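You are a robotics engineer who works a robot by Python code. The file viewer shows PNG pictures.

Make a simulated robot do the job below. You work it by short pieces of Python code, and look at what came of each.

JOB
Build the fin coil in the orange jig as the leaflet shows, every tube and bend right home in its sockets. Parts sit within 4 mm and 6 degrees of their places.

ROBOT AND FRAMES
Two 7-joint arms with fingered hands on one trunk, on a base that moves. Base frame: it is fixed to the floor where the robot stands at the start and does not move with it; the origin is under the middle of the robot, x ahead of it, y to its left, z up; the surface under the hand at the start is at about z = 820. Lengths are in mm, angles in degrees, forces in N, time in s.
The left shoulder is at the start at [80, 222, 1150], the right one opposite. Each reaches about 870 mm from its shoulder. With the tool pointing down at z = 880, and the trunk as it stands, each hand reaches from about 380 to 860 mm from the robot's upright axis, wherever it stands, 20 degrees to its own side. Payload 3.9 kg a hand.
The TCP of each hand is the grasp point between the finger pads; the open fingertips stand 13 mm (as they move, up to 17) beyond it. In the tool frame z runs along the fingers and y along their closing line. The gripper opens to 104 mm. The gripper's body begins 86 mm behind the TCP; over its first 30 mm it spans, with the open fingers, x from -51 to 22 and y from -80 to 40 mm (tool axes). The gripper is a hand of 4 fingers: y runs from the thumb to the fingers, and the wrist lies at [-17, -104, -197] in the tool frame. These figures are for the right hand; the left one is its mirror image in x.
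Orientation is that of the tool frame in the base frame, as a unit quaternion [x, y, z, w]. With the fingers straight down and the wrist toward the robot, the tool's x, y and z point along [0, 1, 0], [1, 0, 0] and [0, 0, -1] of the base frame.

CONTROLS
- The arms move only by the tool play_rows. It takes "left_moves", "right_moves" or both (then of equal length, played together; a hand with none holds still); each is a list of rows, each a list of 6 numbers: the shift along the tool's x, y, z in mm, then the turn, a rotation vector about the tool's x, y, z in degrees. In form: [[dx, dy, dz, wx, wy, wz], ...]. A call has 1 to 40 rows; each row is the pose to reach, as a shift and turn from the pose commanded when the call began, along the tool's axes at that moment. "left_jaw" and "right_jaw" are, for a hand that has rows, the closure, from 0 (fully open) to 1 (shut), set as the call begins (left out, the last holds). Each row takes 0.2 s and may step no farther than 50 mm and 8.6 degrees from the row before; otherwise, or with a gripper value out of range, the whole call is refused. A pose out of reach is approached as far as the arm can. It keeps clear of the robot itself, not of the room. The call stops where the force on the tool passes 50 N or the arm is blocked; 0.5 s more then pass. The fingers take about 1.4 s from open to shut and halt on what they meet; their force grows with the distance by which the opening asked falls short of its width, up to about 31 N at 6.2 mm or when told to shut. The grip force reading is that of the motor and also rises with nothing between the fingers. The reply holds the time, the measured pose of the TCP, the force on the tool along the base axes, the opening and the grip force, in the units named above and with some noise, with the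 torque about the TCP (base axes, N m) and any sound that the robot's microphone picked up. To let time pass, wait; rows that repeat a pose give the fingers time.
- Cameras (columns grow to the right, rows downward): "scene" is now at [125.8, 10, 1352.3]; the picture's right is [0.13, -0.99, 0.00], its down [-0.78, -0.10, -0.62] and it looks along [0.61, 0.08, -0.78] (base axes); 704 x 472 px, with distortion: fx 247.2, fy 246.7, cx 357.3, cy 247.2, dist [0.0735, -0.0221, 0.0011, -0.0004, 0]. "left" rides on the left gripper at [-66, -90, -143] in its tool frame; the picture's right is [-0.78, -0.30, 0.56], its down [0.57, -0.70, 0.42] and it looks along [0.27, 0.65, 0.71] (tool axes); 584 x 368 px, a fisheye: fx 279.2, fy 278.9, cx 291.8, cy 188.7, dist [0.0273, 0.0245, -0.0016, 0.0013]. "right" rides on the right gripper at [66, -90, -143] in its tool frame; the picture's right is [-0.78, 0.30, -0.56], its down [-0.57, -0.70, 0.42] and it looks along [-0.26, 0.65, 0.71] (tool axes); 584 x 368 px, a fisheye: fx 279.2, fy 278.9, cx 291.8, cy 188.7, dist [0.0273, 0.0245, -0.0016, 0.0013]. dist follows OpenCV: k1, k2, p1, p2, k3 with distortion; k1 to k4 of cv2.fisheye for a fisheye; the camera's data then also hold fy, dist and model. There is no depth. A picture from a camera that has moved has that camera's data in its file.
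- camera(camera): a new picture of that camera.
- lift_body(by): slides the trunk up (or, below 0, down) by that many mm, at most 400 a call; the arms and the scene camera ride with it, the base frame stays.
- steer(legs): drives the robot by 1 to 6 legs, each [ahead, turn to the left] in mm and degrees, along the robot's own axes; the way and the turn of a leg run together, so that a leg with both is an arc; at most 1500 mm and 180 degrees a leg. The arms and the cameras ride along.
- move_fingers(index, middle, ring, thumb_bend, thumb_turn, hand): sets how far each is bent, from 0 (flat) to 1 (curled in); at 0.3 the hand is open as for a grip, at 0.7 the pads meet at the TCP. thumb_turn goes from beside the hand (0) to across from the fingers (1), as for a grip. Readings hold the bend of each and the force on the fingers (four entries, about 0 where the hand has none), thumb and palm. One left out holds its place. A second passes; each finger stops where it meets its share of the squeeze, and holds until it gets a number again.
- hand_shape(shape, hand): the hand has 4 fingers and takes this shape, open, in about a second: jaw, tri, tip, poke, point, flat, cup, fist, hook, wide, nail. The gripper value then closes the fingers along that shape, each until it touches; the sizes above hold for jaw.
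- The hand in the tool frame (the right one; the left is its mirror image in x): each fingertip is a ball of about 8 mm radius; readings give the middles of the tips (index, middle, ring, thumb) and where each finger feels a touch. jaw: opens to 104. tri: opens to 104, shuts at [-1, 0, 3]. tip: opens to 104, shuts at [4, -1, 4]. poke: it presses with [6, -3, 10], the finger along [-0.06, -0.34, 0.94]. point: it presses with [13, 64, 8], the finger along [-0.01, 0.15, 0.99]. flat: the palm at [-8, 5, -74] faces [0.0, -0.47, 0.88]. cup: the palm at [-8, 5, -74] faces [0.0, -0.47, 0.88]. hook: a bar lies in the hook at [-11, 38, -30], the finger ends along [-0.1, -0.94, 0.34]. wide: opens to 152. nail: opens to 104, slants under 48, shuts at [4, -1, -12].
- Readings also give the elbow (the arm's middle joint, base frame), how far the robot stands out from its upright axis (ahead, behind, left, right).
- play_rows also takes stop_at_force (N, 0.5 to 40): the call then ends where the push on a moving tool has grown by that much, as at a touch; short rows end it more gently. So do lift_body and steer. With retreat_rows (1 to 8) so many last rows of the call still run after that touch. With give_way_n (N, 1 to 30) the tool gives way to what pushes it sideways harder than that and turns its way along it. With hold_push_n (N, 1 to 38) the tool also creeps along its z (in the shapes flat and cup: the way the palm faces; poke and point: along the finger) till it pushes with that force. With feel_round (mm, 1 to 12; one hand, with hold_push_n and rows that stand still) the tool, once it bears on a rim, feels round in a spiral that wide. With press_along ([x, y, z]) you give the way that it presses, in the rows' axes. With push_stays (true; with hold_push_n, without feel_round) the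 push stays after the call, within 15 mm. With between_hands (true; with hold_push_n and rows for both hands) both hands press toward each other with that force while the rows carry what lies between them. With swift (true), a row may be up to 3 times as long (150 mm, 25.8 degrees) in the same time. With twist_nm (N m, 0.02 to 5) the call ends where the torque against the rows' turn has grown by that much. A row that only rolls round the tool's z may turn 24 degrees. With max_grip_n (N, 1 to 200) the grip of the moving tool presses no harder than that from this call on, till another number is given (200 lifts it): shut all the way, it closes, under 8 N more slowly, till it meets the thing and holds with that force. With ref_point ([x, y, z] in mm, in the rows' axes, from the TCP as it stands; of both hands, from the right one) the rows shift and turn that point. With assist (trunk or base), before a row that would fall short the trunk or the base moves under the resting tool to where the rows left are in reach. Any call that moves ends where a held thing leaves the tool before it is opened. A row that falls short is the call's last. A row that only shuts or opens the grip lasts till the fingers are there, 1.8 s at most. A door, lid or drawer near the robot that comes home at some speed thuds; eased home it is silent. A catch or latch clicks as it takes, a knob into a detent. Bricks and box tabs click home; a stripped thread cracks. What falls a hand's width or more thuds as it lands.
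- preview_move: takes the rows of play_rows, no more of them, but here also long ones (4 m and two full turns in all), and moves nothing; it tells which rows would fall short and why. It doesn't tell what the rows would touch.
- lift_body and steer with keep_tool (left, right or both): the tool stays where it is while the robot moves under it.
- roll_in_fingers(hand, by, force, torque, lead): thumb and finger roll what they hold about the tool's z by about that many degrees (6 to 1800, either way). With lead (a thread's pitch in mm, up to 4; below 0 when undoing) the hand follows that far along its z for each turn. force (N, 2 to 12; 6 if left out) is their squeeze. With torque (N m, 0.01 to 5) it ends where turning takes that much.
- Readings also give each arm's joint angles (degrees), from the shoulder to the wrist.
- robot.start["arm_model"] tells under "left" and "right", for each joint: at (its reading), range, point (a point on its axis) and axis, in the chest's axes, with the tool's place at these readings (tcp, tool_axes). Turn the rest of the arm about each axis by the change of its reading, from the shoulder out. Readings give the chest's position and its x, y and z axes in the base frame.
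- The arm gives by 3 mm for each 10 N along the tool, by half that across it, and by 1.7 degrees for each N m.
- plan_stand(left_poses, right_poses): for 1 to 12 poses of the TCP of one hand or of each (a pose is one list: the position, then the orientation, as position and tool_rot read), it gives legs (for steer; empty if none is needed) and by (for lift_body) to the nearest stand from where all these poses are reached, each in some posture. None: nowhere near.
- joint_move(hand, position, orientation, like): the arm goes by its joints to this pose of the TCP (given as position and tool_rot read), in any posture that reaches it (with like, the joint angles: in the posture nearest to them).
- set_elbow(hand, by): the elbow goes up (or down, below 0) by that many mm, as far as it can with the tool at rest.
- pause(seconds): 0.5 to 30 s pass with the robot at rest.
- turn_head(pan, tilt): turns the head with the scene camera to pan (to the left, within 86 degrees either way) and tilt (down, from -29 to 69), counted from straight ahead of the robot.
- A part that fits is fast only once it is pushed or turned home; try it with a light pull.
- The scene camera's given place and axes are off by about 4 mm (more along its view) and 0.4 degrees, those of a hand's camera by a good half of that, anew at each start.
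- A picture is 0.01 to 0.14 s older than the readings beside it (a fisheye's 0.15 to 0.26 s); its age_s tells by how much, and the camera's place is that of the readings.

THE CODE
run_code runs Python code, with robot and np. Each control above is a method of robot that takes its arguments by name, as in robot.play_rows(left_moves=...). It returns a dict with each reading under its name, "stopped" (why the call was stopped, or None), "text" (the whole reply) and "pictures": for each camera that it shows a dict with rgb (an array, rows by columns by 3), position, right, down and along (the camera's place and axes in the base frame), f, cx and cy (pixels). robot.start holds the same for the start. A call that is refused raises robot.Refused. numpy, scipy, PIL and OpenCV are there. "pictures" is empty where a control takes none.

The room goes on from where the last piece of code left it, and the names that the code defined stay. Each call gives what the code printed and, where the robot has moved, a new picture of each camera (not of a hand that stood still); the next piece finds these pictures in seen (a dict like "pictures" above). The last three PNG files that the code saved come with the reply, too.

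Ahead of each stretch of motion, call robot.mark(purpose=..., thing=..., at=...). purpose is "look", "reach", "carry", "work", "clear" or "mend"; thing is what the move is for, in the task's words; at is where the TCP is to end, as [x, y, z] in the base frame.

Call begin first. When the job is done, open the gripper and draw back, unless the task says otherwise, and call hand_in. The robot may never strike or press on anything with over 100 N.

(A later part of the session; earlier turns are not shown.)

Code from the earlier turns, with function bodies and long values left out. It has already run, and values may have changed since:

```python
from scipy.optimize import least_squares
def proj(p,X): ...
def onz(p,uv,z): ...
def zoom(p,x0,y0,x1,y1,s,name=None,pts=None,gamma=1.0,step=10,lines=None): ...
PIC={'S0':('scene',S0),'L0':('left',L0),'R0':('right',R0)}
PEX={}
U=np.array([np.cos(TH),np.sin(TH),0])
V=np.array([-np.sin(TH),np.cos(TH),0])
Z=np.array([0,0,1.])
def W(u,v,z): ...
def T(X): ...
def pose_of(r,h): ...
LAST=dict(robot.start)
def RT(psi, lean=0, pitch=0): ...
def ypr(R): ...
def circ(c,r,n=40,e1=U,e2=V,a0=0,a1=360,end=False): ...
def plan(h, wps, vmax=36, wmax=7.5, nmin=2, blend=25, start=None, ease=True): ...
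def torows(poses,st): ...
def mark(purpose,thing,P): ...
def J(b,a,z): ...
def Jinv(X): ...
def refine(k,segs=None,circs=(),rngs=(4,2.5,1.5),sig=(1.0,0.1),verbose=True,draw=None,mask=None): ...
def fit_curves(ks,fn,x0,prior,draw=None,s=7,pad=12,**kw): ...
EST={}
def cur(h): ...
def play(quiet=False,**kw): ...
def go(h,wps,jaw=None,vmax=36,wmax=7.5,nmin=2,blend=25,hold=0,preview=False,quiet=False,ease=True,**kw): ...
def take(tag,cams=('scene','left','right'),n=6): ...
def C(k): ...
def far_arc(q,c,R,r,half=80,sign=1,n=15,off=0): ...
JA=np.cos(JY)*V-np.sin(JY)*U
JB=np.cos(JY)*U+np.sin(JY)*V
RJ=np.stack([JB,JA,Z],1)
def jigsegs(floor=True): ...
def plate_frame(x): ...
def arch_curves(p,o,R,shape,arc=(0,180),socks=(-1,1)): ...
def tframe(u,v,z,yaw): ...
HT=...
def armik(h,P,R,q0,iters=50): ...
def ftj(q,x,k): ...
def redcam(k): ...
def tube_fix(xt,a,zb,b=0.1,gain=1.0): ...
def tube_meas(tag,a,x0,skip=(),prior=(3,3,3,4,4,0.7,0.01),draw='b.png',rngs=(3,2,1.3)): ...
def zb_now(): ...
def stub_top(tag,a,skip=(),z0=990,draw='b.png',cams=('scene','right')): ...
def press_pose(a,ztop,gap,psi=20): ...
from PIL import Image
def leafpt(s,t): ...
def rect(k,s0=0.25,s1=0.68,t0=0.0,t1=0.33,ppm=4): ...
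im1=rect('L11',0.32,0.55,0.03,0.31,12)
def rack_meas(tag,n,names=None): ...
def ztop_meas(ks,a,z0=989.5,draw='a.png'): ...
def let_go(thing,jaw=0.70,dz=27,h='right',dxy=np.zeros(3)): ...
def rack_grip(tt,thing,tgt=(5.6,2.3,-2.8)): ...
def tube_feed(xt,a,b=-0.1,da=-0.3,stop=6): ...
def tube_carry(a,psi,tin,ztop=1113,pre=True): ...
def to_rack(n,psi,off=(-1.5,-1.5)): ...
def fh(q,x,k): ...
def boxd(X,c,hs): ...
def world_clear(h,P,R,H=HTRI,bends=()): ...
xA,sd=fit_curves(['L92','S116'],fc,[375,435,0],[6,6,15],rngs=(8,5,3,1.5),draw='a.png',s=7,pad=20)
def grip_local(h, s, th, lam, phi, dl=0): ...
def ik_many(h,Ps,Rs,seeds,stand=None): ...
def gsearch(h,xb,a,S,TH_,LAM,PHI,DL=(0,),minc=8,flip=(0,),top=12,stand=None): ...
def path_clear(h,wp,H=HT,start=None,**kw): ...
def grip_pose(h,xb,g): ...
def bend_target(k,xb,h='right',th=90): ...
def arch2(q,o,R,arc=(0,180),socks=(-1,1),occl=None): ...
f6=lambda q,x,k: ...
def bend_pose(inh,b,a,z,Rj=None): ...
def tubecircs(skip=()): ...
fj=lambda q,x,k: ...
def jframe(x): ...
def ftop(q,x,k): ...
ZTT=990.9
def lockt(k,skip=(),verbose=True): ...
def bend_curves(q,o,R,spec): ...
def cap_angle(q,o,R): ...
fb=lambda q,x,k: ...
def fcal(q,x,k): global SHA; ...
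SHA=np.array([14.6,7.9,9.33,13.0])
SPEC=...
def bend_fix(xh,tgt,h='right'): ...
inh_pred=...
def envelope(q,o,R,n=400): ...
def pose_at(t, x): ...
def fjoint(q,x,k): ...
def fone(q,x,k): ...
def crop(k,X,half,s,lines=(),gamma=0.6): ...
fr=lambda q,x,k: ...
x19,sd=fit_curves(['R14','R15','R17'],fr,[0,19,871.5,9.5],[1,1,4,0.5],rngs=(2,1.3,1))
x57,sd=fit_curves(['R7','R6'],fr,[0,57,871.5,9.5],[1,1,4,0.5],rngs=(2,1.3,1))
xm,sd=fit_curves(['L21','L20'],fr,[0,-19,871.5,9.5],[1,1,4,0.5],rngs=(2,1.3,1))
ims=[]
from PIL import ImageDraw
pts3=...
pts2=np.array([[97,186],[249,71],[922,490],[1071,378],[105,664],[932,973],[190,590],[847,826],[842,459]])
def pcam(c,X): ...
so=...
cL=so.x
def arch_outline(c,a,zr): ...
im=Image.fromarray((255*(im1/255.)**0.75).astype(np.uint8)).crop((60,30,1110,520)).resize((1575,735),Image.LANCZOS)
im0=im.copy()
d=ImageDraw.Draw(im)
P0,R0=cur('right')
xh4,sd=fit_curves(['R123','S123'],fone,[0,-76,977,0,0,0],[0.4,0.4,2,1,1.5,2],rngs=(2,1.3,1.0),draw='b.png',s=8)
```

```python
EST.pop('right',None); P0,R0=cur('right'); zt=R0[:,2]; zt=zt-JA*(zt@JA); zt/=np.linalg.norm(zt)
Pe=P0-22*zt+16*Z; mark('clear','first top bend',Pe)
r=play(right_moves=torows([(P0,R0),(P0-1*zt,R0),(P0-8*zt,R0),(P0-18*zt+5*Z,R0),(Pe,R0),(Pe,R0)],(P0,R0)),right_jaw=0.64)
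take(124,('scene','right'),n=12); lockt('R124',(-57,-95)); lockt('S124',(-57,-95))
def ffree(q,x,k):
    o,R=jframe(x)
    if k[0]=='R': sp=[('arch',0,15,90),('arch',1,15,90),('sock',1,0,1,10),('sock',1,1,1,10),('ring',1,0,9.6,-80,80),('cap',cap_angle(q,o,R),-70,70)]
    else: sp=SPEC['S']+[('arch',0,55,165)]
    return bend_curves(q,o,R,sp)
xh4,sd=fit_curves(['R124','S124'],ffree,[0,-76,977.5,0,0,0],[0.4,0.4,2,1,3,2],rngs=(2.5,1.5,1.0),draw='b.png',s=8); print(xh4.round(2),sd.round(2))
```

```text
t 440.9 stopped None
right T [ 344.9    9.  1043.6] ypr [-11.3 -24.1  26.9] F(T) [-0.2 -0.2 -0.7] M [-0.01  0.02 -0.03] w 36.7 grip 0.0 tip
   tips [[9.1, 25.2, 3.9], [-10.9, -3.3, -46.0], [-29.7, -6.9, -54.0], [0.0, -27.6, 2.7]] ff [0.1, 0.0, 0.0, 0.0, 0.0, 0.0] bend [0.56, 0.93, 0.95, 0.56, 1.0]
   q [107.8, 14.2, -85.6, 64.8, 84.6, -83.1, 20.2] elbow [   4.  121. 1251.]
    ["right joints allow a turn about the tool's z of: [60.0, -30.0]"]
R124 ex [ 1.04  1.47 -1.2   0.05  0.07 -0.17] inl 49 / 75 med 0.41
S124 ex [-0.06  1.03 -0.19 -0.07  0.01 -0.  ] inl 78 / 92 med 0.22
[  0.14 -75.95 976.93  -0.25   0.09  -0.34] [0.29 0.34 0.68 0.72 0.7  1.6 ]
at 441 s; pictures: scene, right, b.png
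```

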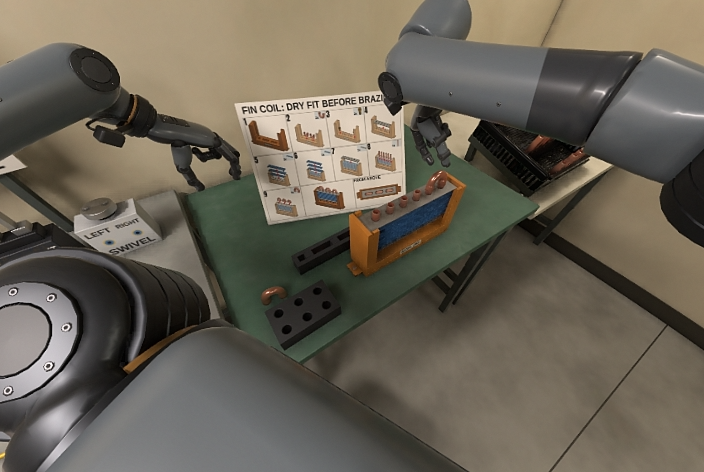

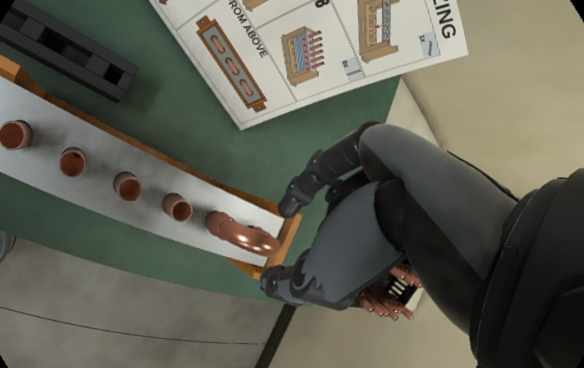

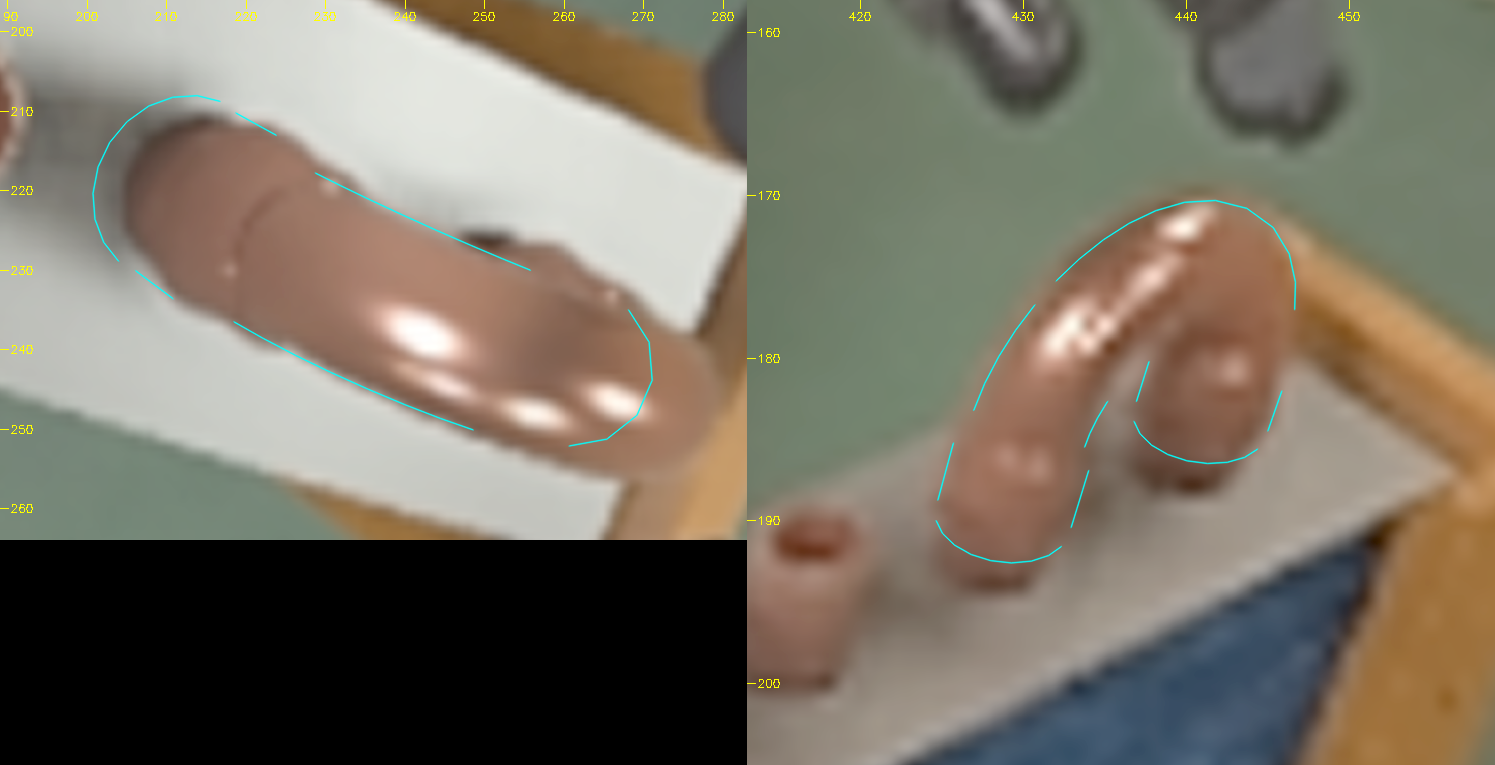

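```python
k='R124'; PEX[k]=np.zeros(6); refine(k,segs=jigsegs(False),circs=[(J(0.1,a,ZTT),6.75) for a in (95,57,19,-19)],rngs=(9,6,4,2.5,1.3),sig=(6,0.3))
xh4,sd=fit_curves(['R124','S124'],ffree,[0,-76,977.5,0,0,0],[0.4,0.4,2,1,3,2],rngs=(2.5,1.5,1.0),draw='b.png',s=7); print(xh4.round(2),sd.round(2))
q=C('S124'); print([T(onz(q,np.array([p_]),860.)).round() for p_ in ([264,311.3],[325,280.5],[340.5,308],[281,342])])
gA=(1,90,-16,12,0); Pg,Rg=grip_pose('right',xA,gA); print(T(Pg),ypr(Rg))
P0,R0=cur('right'); Rm=RT(-22,0,16)
wp=[(W(365,270,1040),Rm),(Pg+85*Z+5*U-12*V,Rg),(Pg+32*Z+4*U,Rg)]
poses,st=path_clear('right',wp,blend=30,vmax=36)
pv=robot.preview_move(right_moves=torows(plan('right',wp+[(Pg,Rg)],blend=30,vmax=36)[0],st)); print(pv['text'])
```

```text
R124 ex [-2.09 -0.18  1.19  1.1  -0.16 -0.71] inl 55 / 79 med 0.31
[  0.14 -75.96 978.2   -0.12  -1.06   0.11] [0.34 0.36 0.79 0.82 1.72 1.5 ]
[array([[331., 462., 860.]]), array([[324., 323., 860.]]), array([[248., 328., 860.]]), array([[253., 458., 860.]])]
[371.52 428.86 855.12] [-29.72  12.22  13.32]
['1043:j36', '1043:j38', '1042:j40', '1042:j42', '1041:j44', '1040:', '1040:', '1031:', '1013:', '993:', '972:', '951:', '924:', '899:r38', '887:r27']
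every row is in reach
right fingertips at the last pose, as now bent (base frame): [[496.0, 304.0, 847.0], [463.0, 294.0, 897.0], [447.0, 281.0, 901.0], [452.0, 333.0, 858.0]]
at 441 s; pictures: scene, b.png
```

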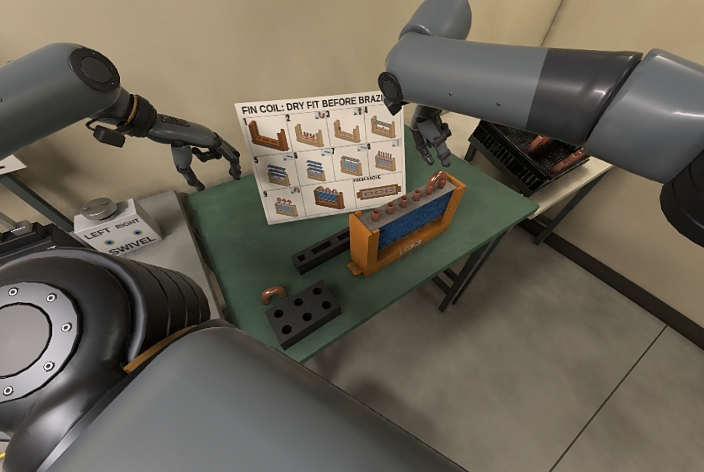

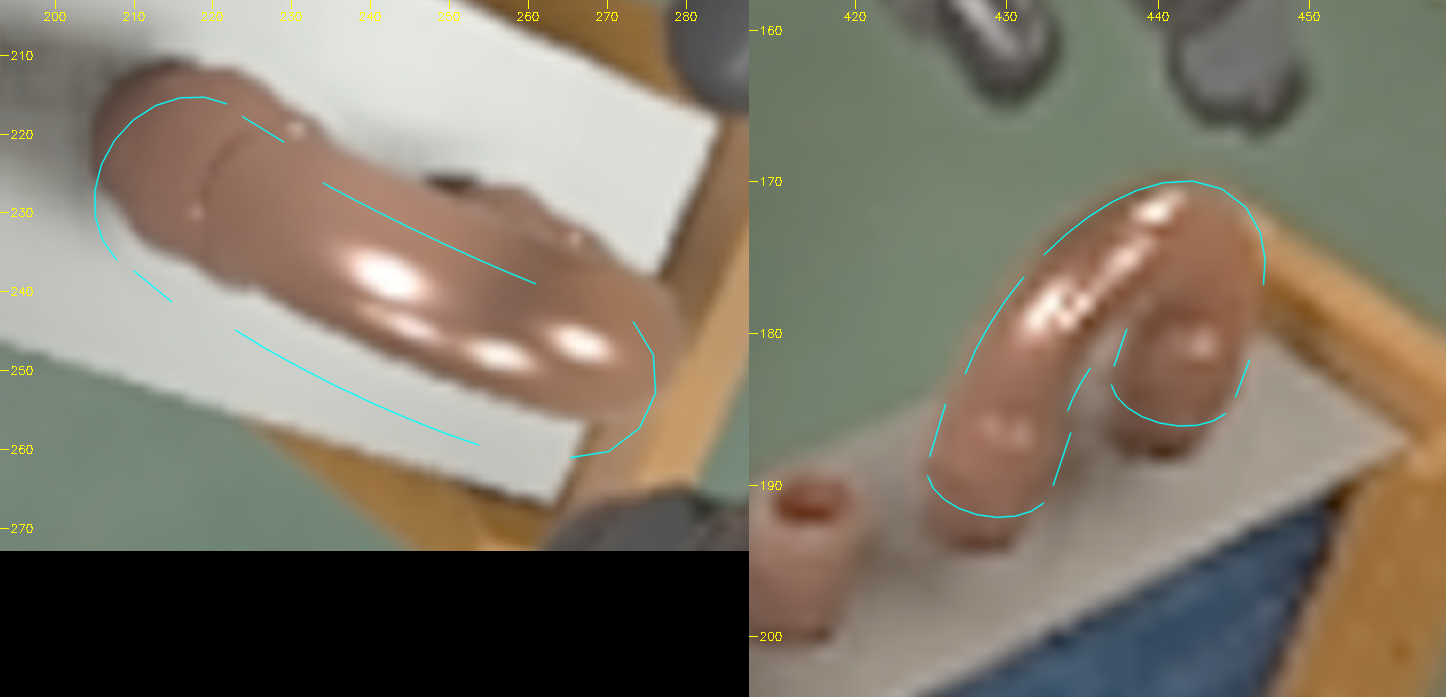

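```python
mark('reach','second top bend',Pg); r=go('right',wp,blend=30,vmax=36,hold=2,jaw=0.72)
take(125,('scene','right'))
def ftab(q,x,k):
    o,R=tframe(x[0],x[1],820,x[2]); return arch_curves(q,o,R,SHA)
xb,sd=fit_curves(['R125'],ftab,xA,[3,3,4],rngs=(4,2.5,1.3),draw='a.png',s=8,pad=25); print(xb.round(1),sd.round(2))
Pg2,Rg2=bend_target('R125',xb); print(T(Pg2).round(1),T(Pg).round(1))
```

```text
t 444.5 stopped None
right T [373.5 428.8 885.5] ypr [-29.4  12.3  13. ] F(T) [-0.2  0.1 -0.1] M [-0.02 -0.05 -0.02] w 31.0 grip 0.0 tip
   tips [[9.8, 20.8, 4.3], [-10.9, -3.3, -46.0], [-29.7, -6.9, -54.0], [0.5, -23.1, 3.0]] ff [0.0, 0.1, 0.0, 0.0, 0.0, 0.0] bend [0.6, 0.93, 0.95, 0.58, 1.0]
   q [103.6, -2.6, -91.7, 100.1, 64.2, -57.4, 105.0] elbow [  57.  166. 1198.]
    ['left_mean force: [0.19, -0.52, 0.01]', 'right_mean force: [0.12, 0.26, -0.1]', "right joints allow a turn about the tool's z of: [10.0, -50.0]"]
[371.7 432.9 -12.2] [0.18 0.21 0.6 ]
arch point in tool [-5.   2.8 32.8]
[369.1 430.9 856.6] [371.5 428.9 855.1]
at 444 s; pictures: scene, right, a.png
```

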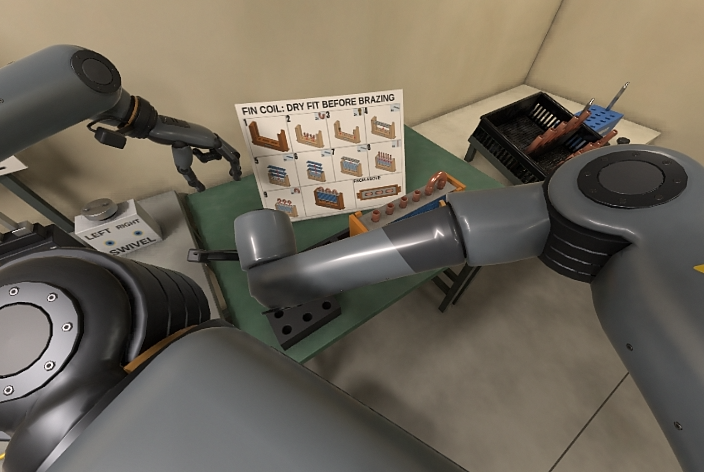

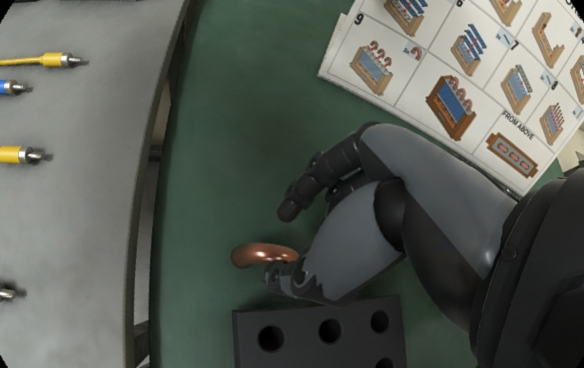

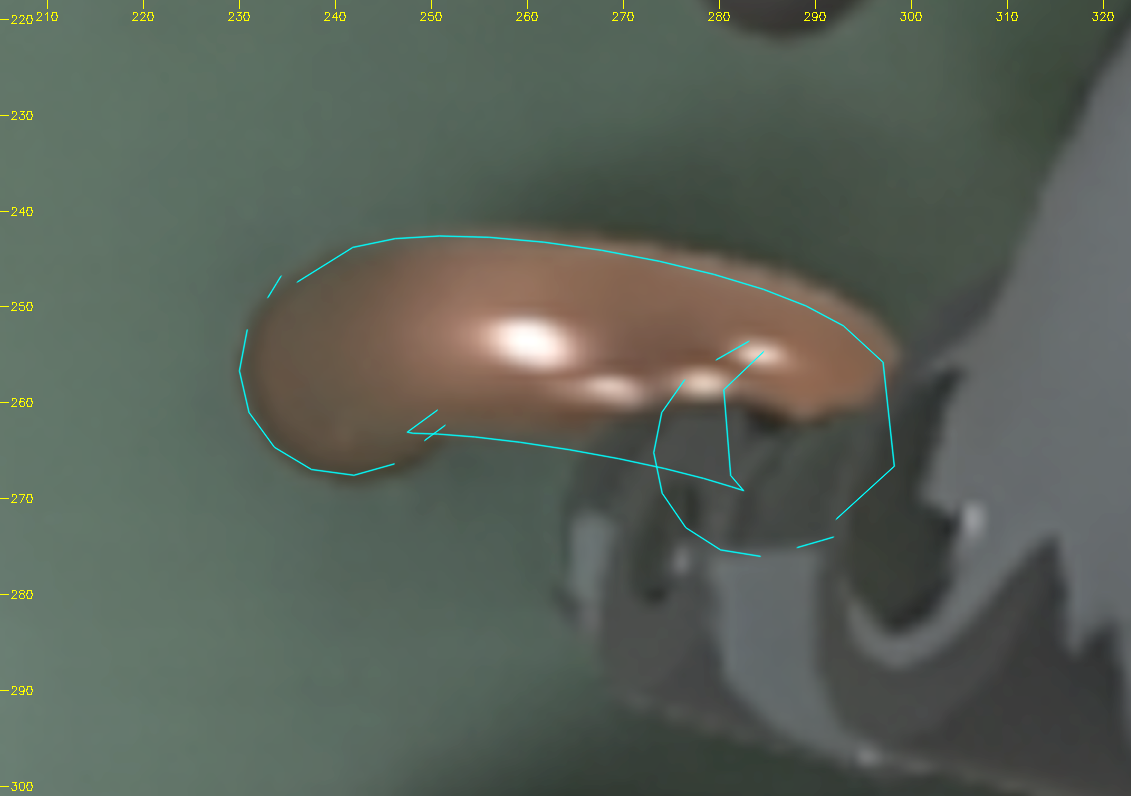

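```python
def side_of(q,o,R,th=90):  # index of the silhouette that lies higher in the picture
    cs=[bend_curves(q,o,R,[('arch',s,th-10,th+10)])[0] for s in (0,1)]; return int(proj(q,cs[1])[:,1].mean()<proj(q,cs[0])[:,1].mean())
up=side_of(C('R125'),*tframe(372,433,820,-8.6))
def ftab2(q,x,k):
    o,R=tframe(x[0],x[1],820,x[2]); return bend_curves(q,o,R,[('arch',up,25,135),('arch',1-up,45,70),('ring',1,0,9.6,-90,90)])
xb,sd=fit_curves(['R125'],ftab2,[372.8,433,-8.6],[3,3,4],rngs=(2.5,1.5,1.2)); print(xb.round(1),sd.round(2))
zoom(PIC['R125'][1],215,225,315,290,12,'a.png',gamma=0.7,lines=envelope(C('R125'),*tframe(xb[0],xb[1],820,xb[2])))
Pg2,Rg2=bend_target('R125',xb); print(T(Pg2).round(1),T(Pg).round(1))
```

```text
[372.7 432.5  -8.4] [0.17 0.32 0.77]
arch point in tool [-4.8  3.8 32.6]
[370.  430.5 856.6] [371.5 428.9 855.1]
at 444 s; pictures: a.png
```

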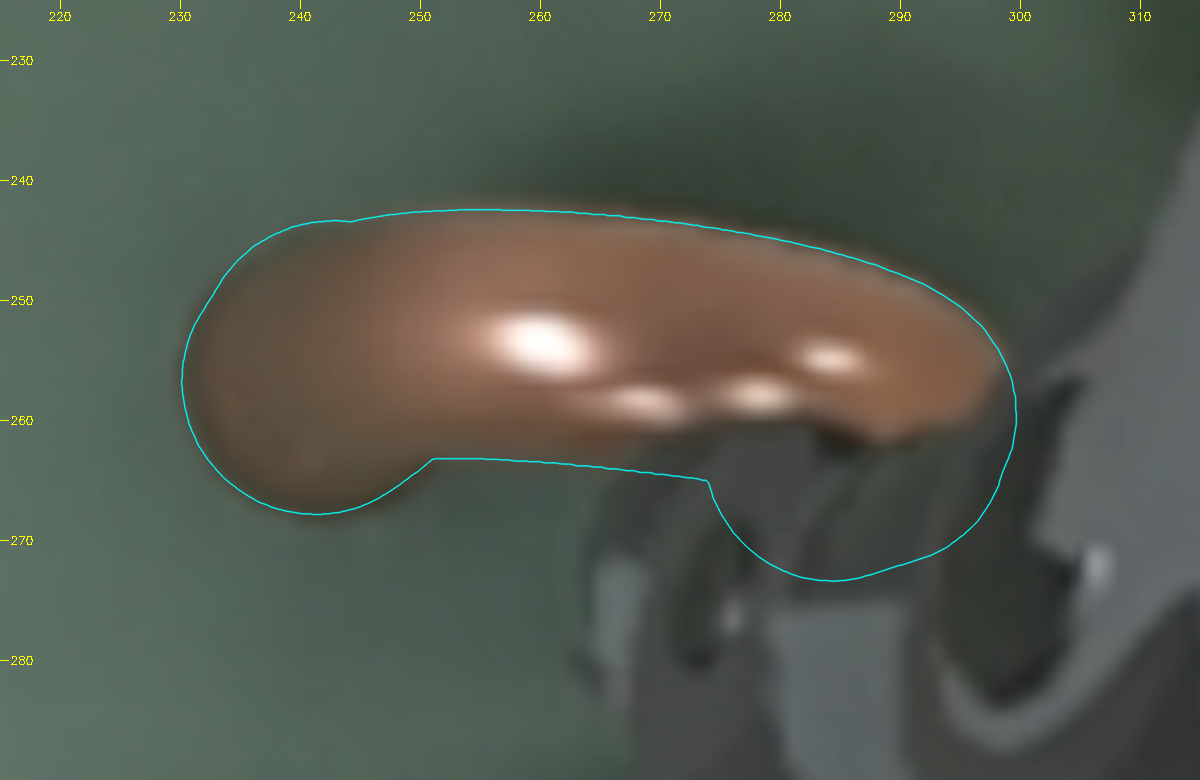

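```python
Pg2=Pg2+Rg2@np.array([0,-0.3,0.6]); mark('reach','second top bend',Pg2)
r=go('right',[(Pg2+12*Z+1.0*U,Rg2),(Pg2,Rg2)],vmax=7,blend=3,stop_at_force=4,hold=1,quiet=True); print(r['stopped'],T(pose_of(r,'right')[0]))
take(126,('right',)); xb2,sd=fit_curves(['R126'],ftab2,xb,[3,3,1],rngs=(3,2,1.2),draw='a.png',s=6,pad=25); print(xb2.round(1),sd.round(2)); Pc,_=bend_target('R126',xb2)
d=cur('right')[1].T@(Pc-cur('right')[0]); print(d.round(1))
if r['stopped'] is None and np.linalg.norm(d)<3:
    r=play(right_moves=[[*map(float,d*0.8),0,0,0]]*4,right_jaw=1.0,max_grip_n=13)
    take(127,('right',)); zoom(PIC['R127'][1],215,195,335,295,8,'b.png',gamma=0.7)
```

```text
None [369.88 430.42 856.4 ]
[371.7 433.2  -8.9] [0.17 0.27 0.62]
arch point in tool [2.5 1.3 3.4]
[ 0.1 -0.7  0.2]
t 448.5 stopped None
right T [369.9 430.3 856.8] ypr [-29.4  12.4  13. ] F(T) [-0.6  0.2  0.5] M [-0.05 -0.02  0.05] w 12.1 grip 12.8 tip
   tips [[8.5, 10.7, 4.0], [-11.3, -2.7, -55.0], [-31.2, -5.9, -63.1], [-0.4, -14.9, 2.1]] ff [10.9, 0.1, 0.0, 0.1, 10.8, 0.0] bend [0.68, 0.99, 1.0, 0.65, 1.0]
   q [101.0, -4.1, -95.2, 99.4, 60.1, -55.9, 107.3] elbow [  62.  169. 1182.]
    ['left_mean force: [-0.15, 0.18, 0.26]', 'right_mean force: [-0.15, 0.01, 0.3]', 'right_touch: [[5.0, 7.1, 4.5], -, -, [0.4, -8.8, 1.7]]', "right joints allow a turn about the tool's z of: [10.0, -50.0]"]
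at 449 s; pictures: scene, right, a.png, b.png
```

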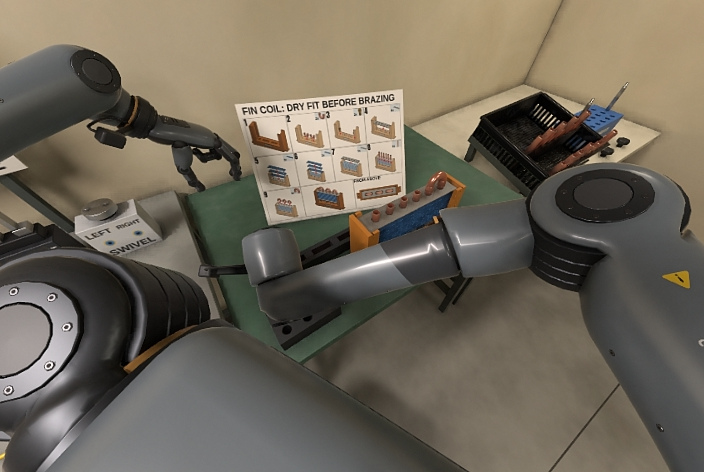

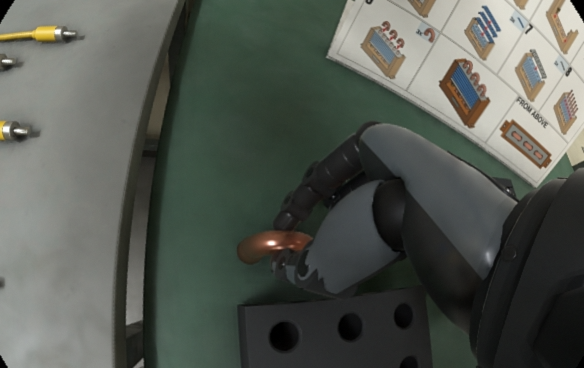

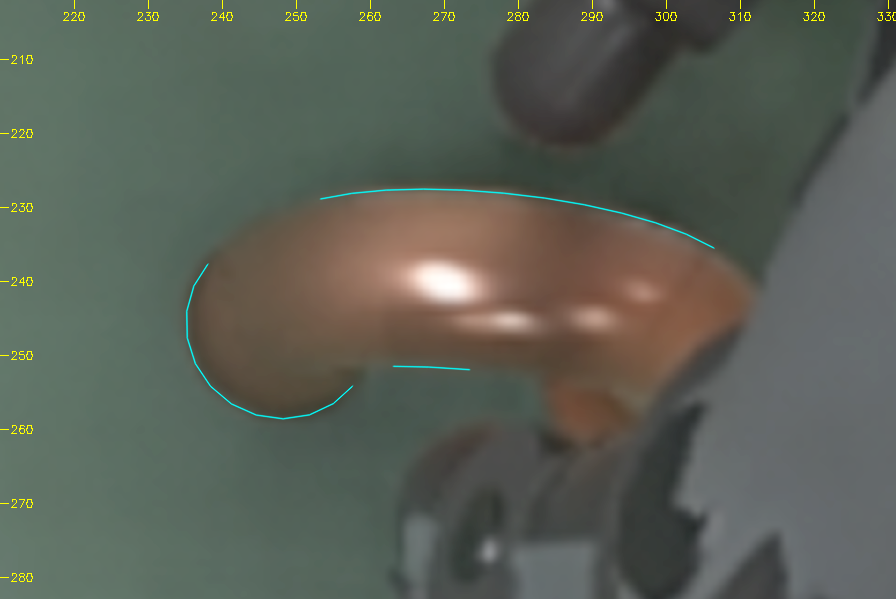

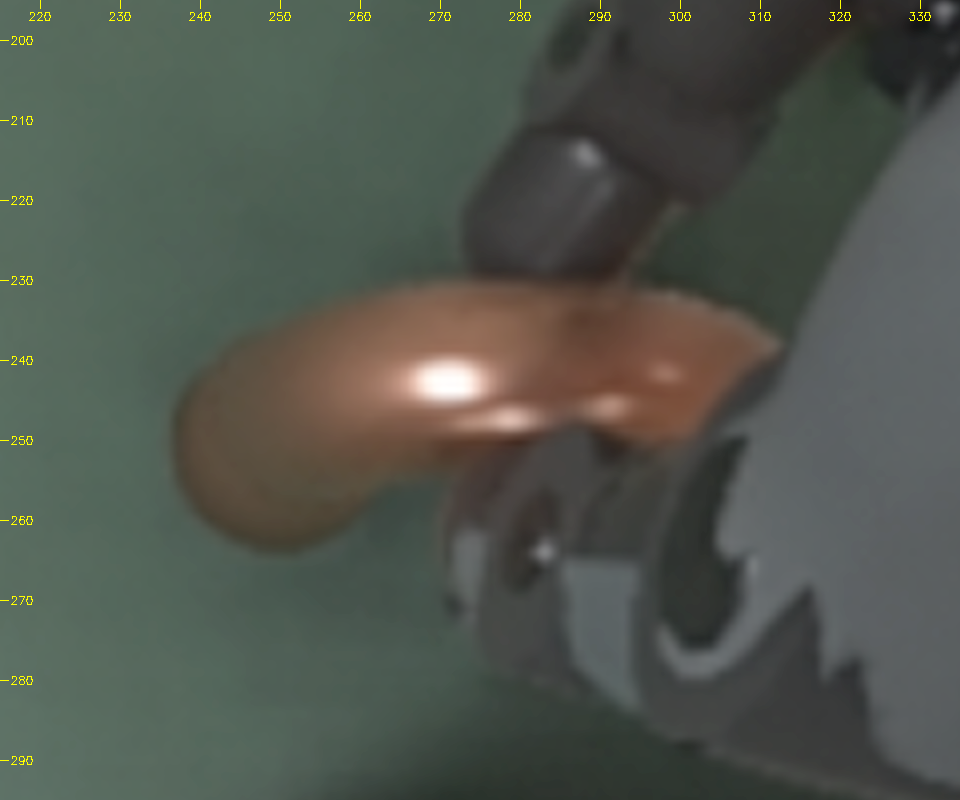

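```python
def fin6(q,x,k):
    o,R=plate_frame(x); return bend_curves(q,o,R,[('arch',up,25,135),('arch',1-up,40,58),('ring',1,0,9.6,-90,90)])
for y0 in (-3,2):
    x6,sd=fit_curves(['R127'],fin6,[370,433,820,y0,0,0],[2,1.5,0.3,5,3,1],rngs=(3,2,1.2)); print(x6.round(1),sd.round(2))
zoom(PIC['R127'][1],222,210,322,280,11,'a.png',gamma=0.7,lines=envelope(C('R127'),*plate_frame(x6)))
Pk,Rk=PIC['R127'][1]['tcp']; o,Rb=plate_frame(x6); INH=((o-Pk)@Rk,Rk.T@Rb); print((INH[0]+33.6*INH[1][:,2]).round(1))
Ph,Rh=bend_pose(INH,0,0,1002); P0,R0=cur('right'); print(T(Ph),ypr(Rh))
Pt=P0-70*V; Pt[2]=Ph[2]+16
wp=[(P0+45*Z,R0),(Pt,R0),(Ph+16*Z+12*V,Rh),(Ph+5*Z,Rh),(Ph,Rh)]
poses,st=path_clear('right',wp,blend=22,vmax=34)
print([tuple(int(v) for v in Jinv(p+R@INH[0])) for p,R in poses])
print(robot.preview_move(right_moves=torows(poses,st))['text'])
```

```text
[369.7 432.1 820.   -1.5   1.7   0. ] [0.51 0.27 0.3  0.96 0.93 0.99]
[369.9 432.1 820.   -1.3   1.4  -0. ] [0.53 0.28 0.3  0.87 0.98 0.99]
[1.2 1.  2.8]
[ 332.86   84.64 1038.21] [-28.11  13.04  11.74]
['873:t39,r13', '906:r43', '938:', '969:', '1000:', '1032:', '1052:', '1054:', '1054:', '1054:', '1054:', '1054:', '1054:', '1053:', '1047:', '1038:j36']
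[(34, 346, 837), (34, 342, 870), (34, 329, 902), (34, 314, 933), (34, 300, 964), (34, 286, 995), (32, 265, 1016), (28, 232, 1017), (24, 198, 1017), (19, 164, 1017), (15, 130, 1017), (10, 96, 1017), (6, 62, 1017), (2, 28, 1017), (0, 5, 1011), (0, 0, 1002)]
every row is in reach
right fingertips at the last pose, as now bent (base frame): [[357.0, -8.0, 1035.0], [334.0, -30.0, 1089.0], [319.0, -44.0, 1093.0], [332.0, 2.0, 1040.0]]
at 449 s; pictures: scene, a.png
```

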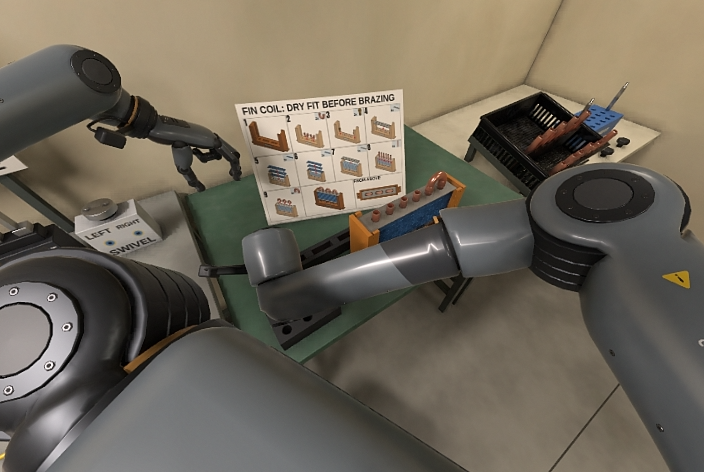

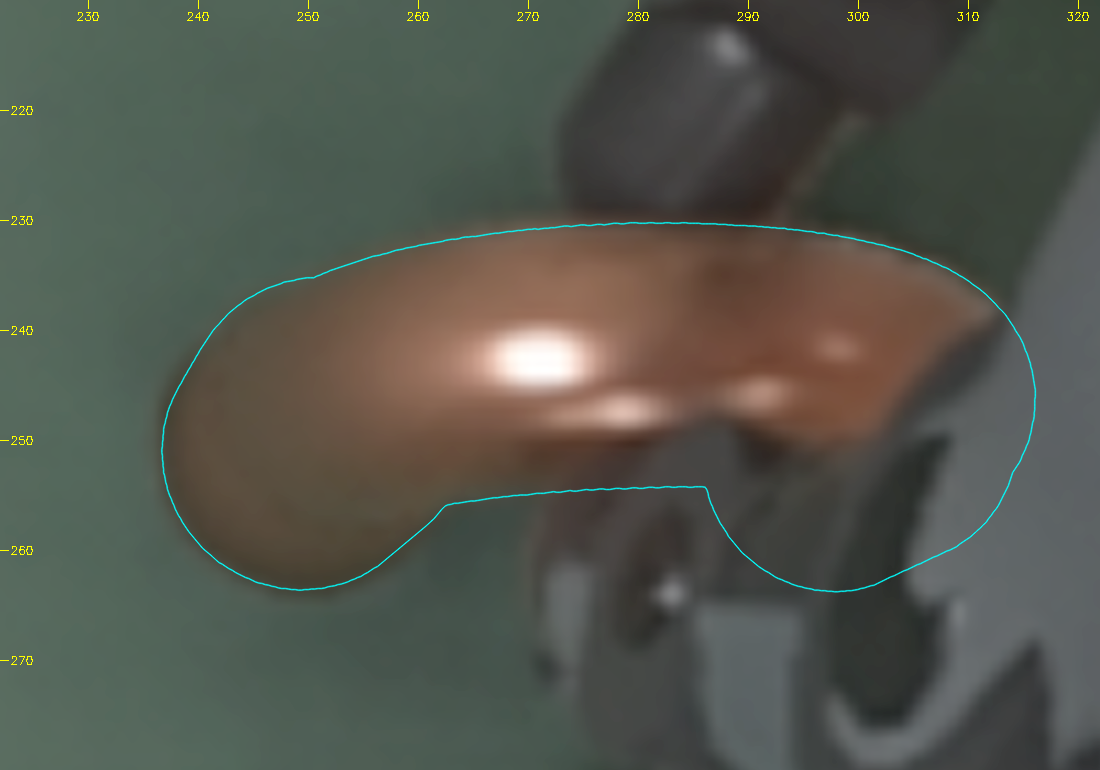

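```python
mark('carry','second top bend',Ph-24*Z)
r=go('right',wp,blend=22,vmax=34,hold=3)
take(128,('scene','right'),n=10); lockt('R128',(-57,-95,19,-19)); lockt('S128',(-57,-95,19,-19))
x0=inh_pred('R128',INH); print('pred',x0.round(2))
ims=[zoom(PIC['R128'][1],205,205,325,290,10,None,gamma=0.75,lines=envelope(C('R128'),*jframe(x0))+[proj(C('R128'),circ(J(0.1,a,ZTT),7.92,40)) for a in (19,-19)]),zoom(PIC['S128'][1],385,160,445,210,20,None,gamma=0.75,lines=envelope(C('S128'),*jframe(x0)))]
Image.fromarray(np.vstack([i[:,:1200] for i in ims])).save('a.png')
```

```text
t 452.5 stopped None
right T [ 333.6   85.7 1038. ] ypr [-28.   12.9  11.9] F(T) [0.3 0.2 0.3] M [0.04 0.01 0.01] w 12.0 grip 12.9 tip
   tips [[8.5, 10.7, 4.0], [-11.2, -1.8, -57.3], [-30.2, -4.8, -64.0], [1.4, -15.1, 2.4]] ff [12.2, 0.0, 0.0, 0.0, 12.2, 0.0] bend [0.68, 1.0, 1.0, 0.65, 1.0]
   q [95.7, 36.7, -74.5, 94.7, 91.5, -63.4, 48.8] elbow [-101.   56. 1228.]
    ['left_mean force: [0.14, -0.3, -0.01]', 'right_mean force: [-0.03, -0.09, -0.31]', 'right_touch: [[6.2, 5.7, 3.7], -, -, [2.3, -9.3, 2.3]]', "right joints allow a turn about the tool's z of: [100.0, -90.0]"]
R128 ex [-0.44 -0.11 -0.88 -0.02  0.03 -0.02] inl 91 / 107 med 0.18
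S128 ex [-0.01  0.97 -0.12 -0.07  0.02  0.01] inl 57 / 70 med 0.18
pred [   0.39    0.99 1002.21    0.14    0.25   -0.07]
at 453 s; pictures: scene, right, a.png
```

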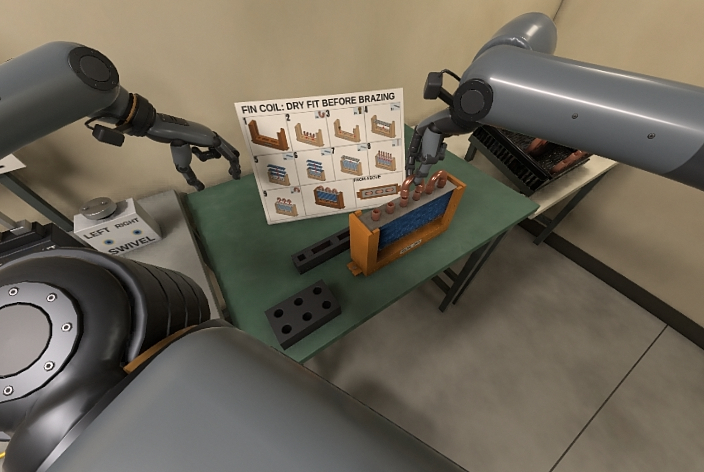

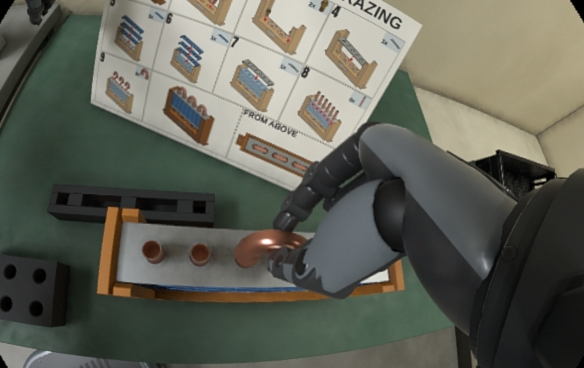

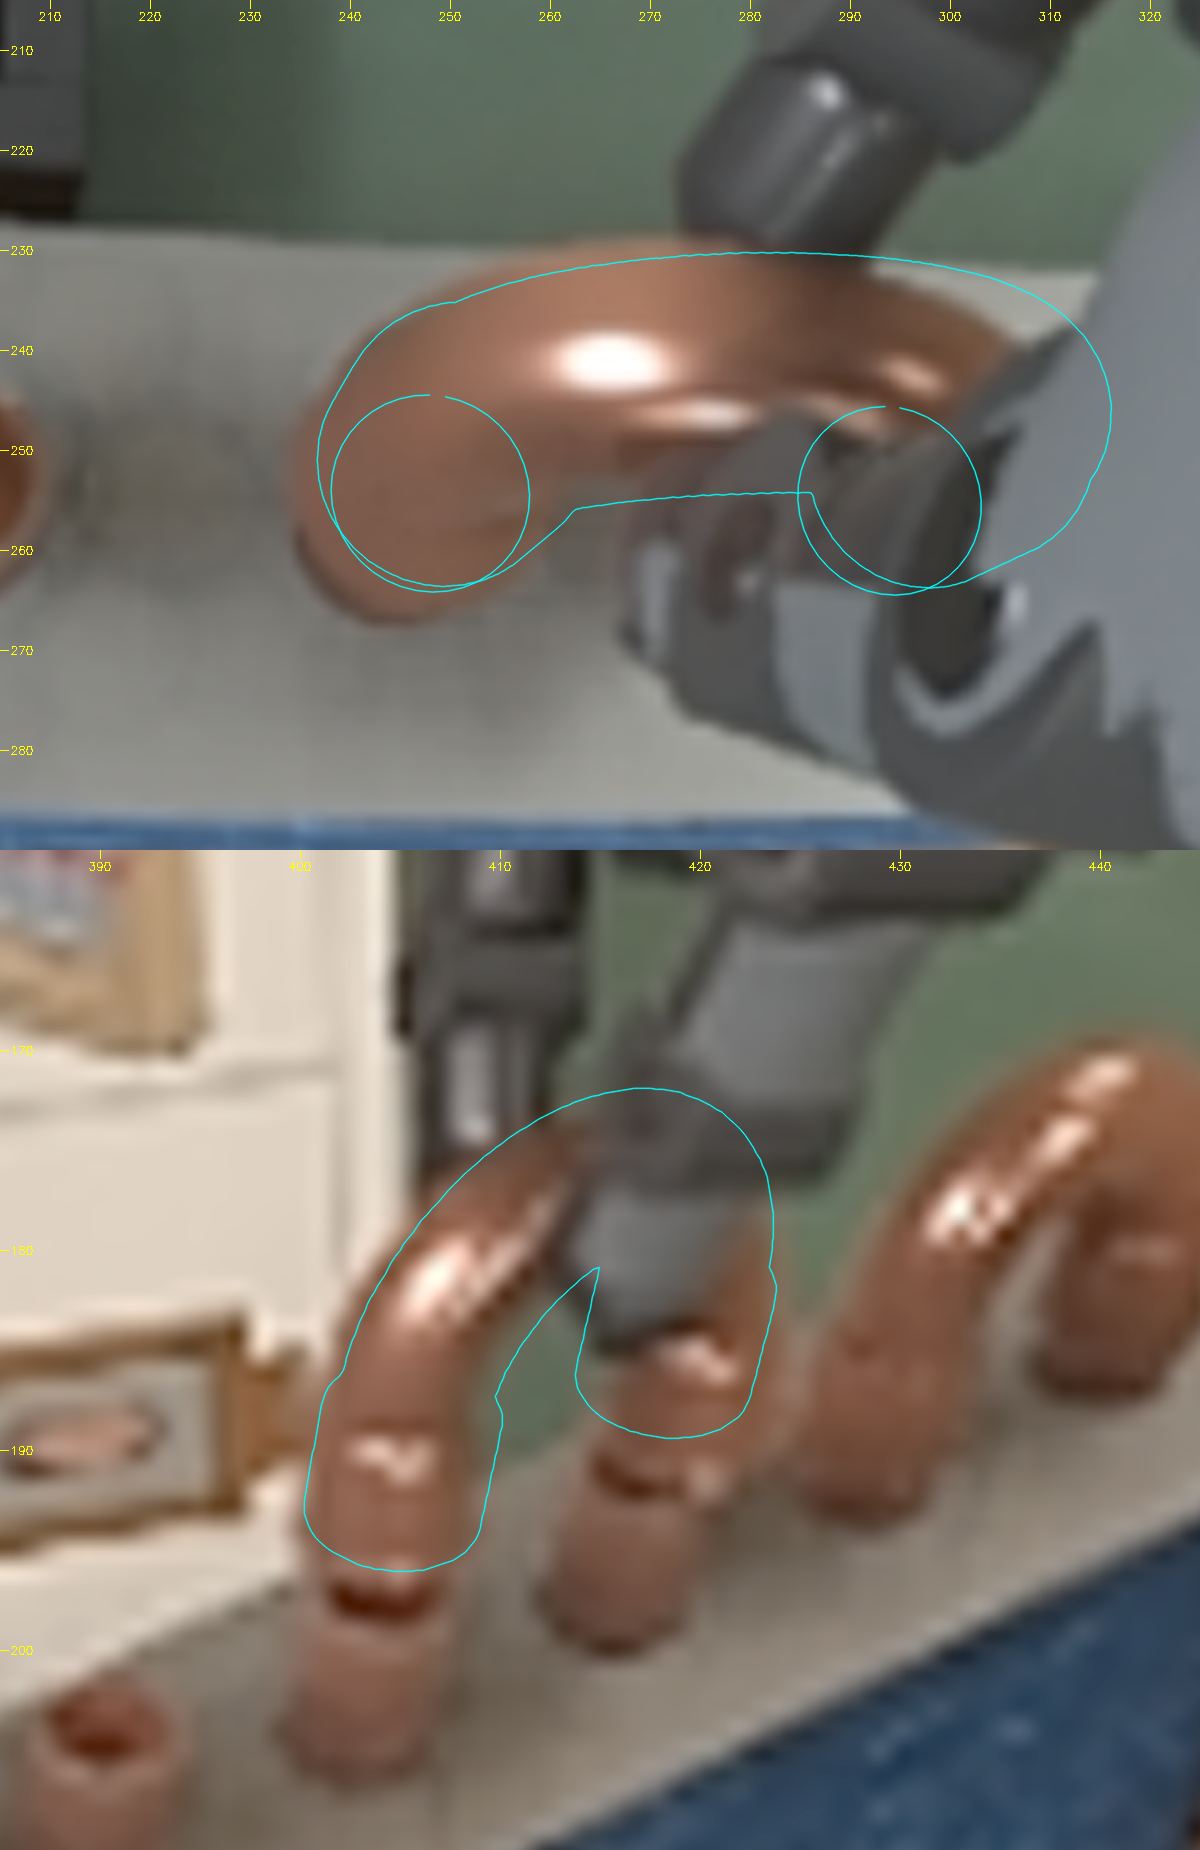

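```python
upS=side_of(C('S128'),*jframe(x0),th=30)
def fA(q,x,k):
    o,R=jframe(x)
    if k[0]=='R': sp=[('arch',up,25,135),('arch',1-up,35,55),('ring',1,0,9.6,-75,-5),('ring',1,0,9.6,5,75)]
    else: sp=[('arch',0,5,45),('arch',1,0,35),('sock',1,0,1,11),('sock',1,1,1,11),('ring',1,0,9.6,-70,70),('sock',-1,0,1,8),('sock',-1,1,1,8),('ring',-1,0,9.6,-70,70)]
    return bend_curves(q,o,R,sp)
best=[]
for xi in ([-0.5,1,1000.5,-8,0,5],[0,2,1001,-6,0,7],[-1,0,1000,-10,2,3],[0,3,1000.5,-8,-2,5]):
    xj,sd=fit_curves(['R128','S128'],fA,xi,[2,2,2,4,4,4],rngs=(2,1.4,1.0)); print(xj.round(2),sd.round(2)); best.append(xj)
xj=np.median(best,0)
def showfit(t,xj,wr,ws,pair,name='a.png',hk='R'):
    ims=[zoom(PIC[hk+str(t)][1],*wr,1200/(wr[2]-wr[0]),None,gamma=0.75,lines=envelope(C(hk+str(t)),*jframe(xj))),zoom(PIC['S%d'%t][1],*ws,1200/(ws[2]-ws[0]),None,gamma=0.75,lines=envelope(C('S%d'%t),*jframe(xj)))]
    w=min(i.shape[1] for i in ims); Image.fromarray(np.vstack([i[:,:w] for i in ims])).save(name)
showfit(128,xj,(220,218,320,275),(385,168,440,208),0)
```

```text
[ -1.34   0.89 998.78 -10.95   4.14   0.42] [0.98 0.75 1.   1.26 1.72 1.88]
[ -0.63   2.94 998.59  -8.36   3.8    4.52] [0.77 0.59 1.18 1.04 1.4  2.43]
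[ -1.59   0.84 999.16 -11.27   4.34  -0.58] [0.8  0.52 0.94 1.11 1.44 1.81]
[ -0.46   2.69 998.23  -8.39   3.57   3.59] [0.8  0.51 1.08 0.98 1.47 2.25]
at 453 s; pictures: a.png
```

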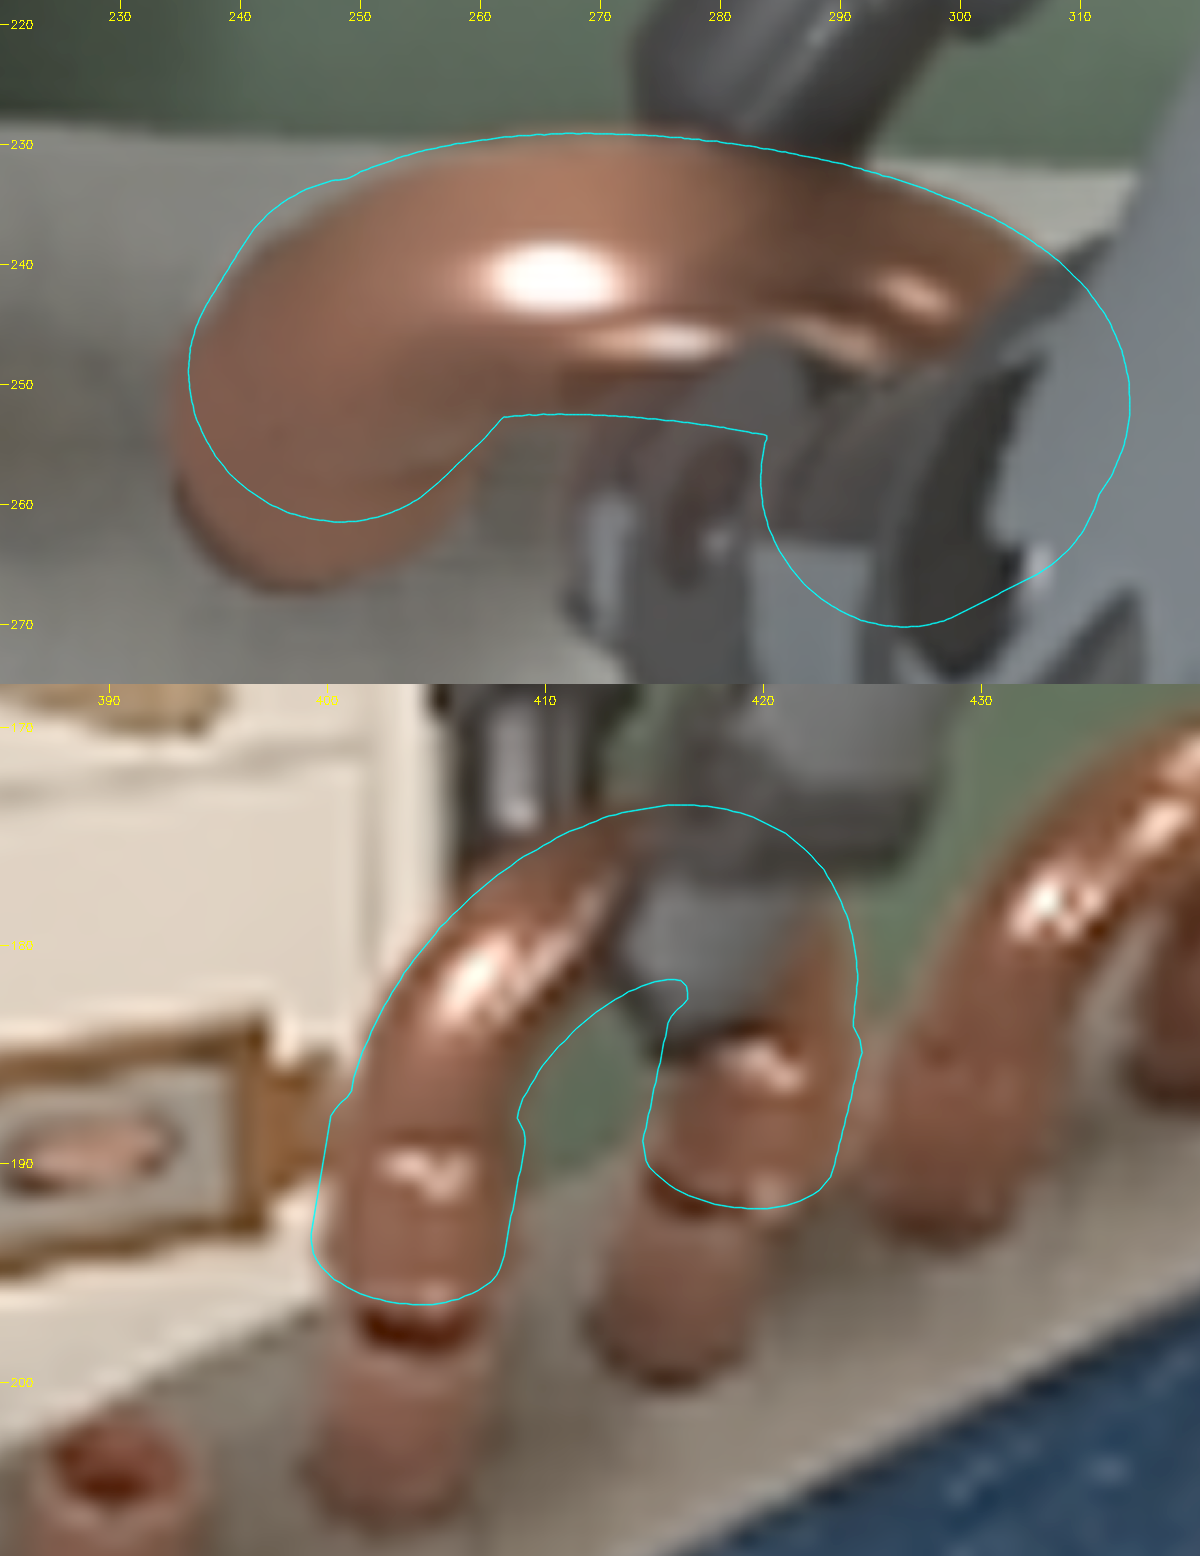

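```python
take(129,('scene','right'),n=30); lockt('R129',(-57,-95,19,-19)); lockt('S129',(-57,-95,19,-19))
def enh(k,w,s,lines=(),lo=60,hi=135):
    p=dict(PIC[k][1]); g=p['rgb'].astype(float)@[0.5,0.35,0.15]; p['rgb']=np.repeat(np.clip((g-lo)/(hi-lo)*255,0,255)[...,None],3,2).astype(np.uint8); return zoom(p,*w,s,None,lines=list(lines))
i1=enh('R129',(228,225,278,275),15,lo=70,hi=115); i2=enh('S129',(395,175,428,208),22.7,lo=55,hi=135)
hh=min(i1.shape[0],i2.shape[0]); Image.fromarray(np.hstack([i1[:hh],i2[:hh]])).save('a.png')
```

```text
R129 ex [-0.48 -0.1  -0.83 -0.01  0.03 -0.01] inl 91 / 109 med 0.19
S129 ex [-0.04  0.96 -0.14 -0.07  0.02  0.01] inl 56 / 70 med 0.15
at 453 s; pictures: a.png
```

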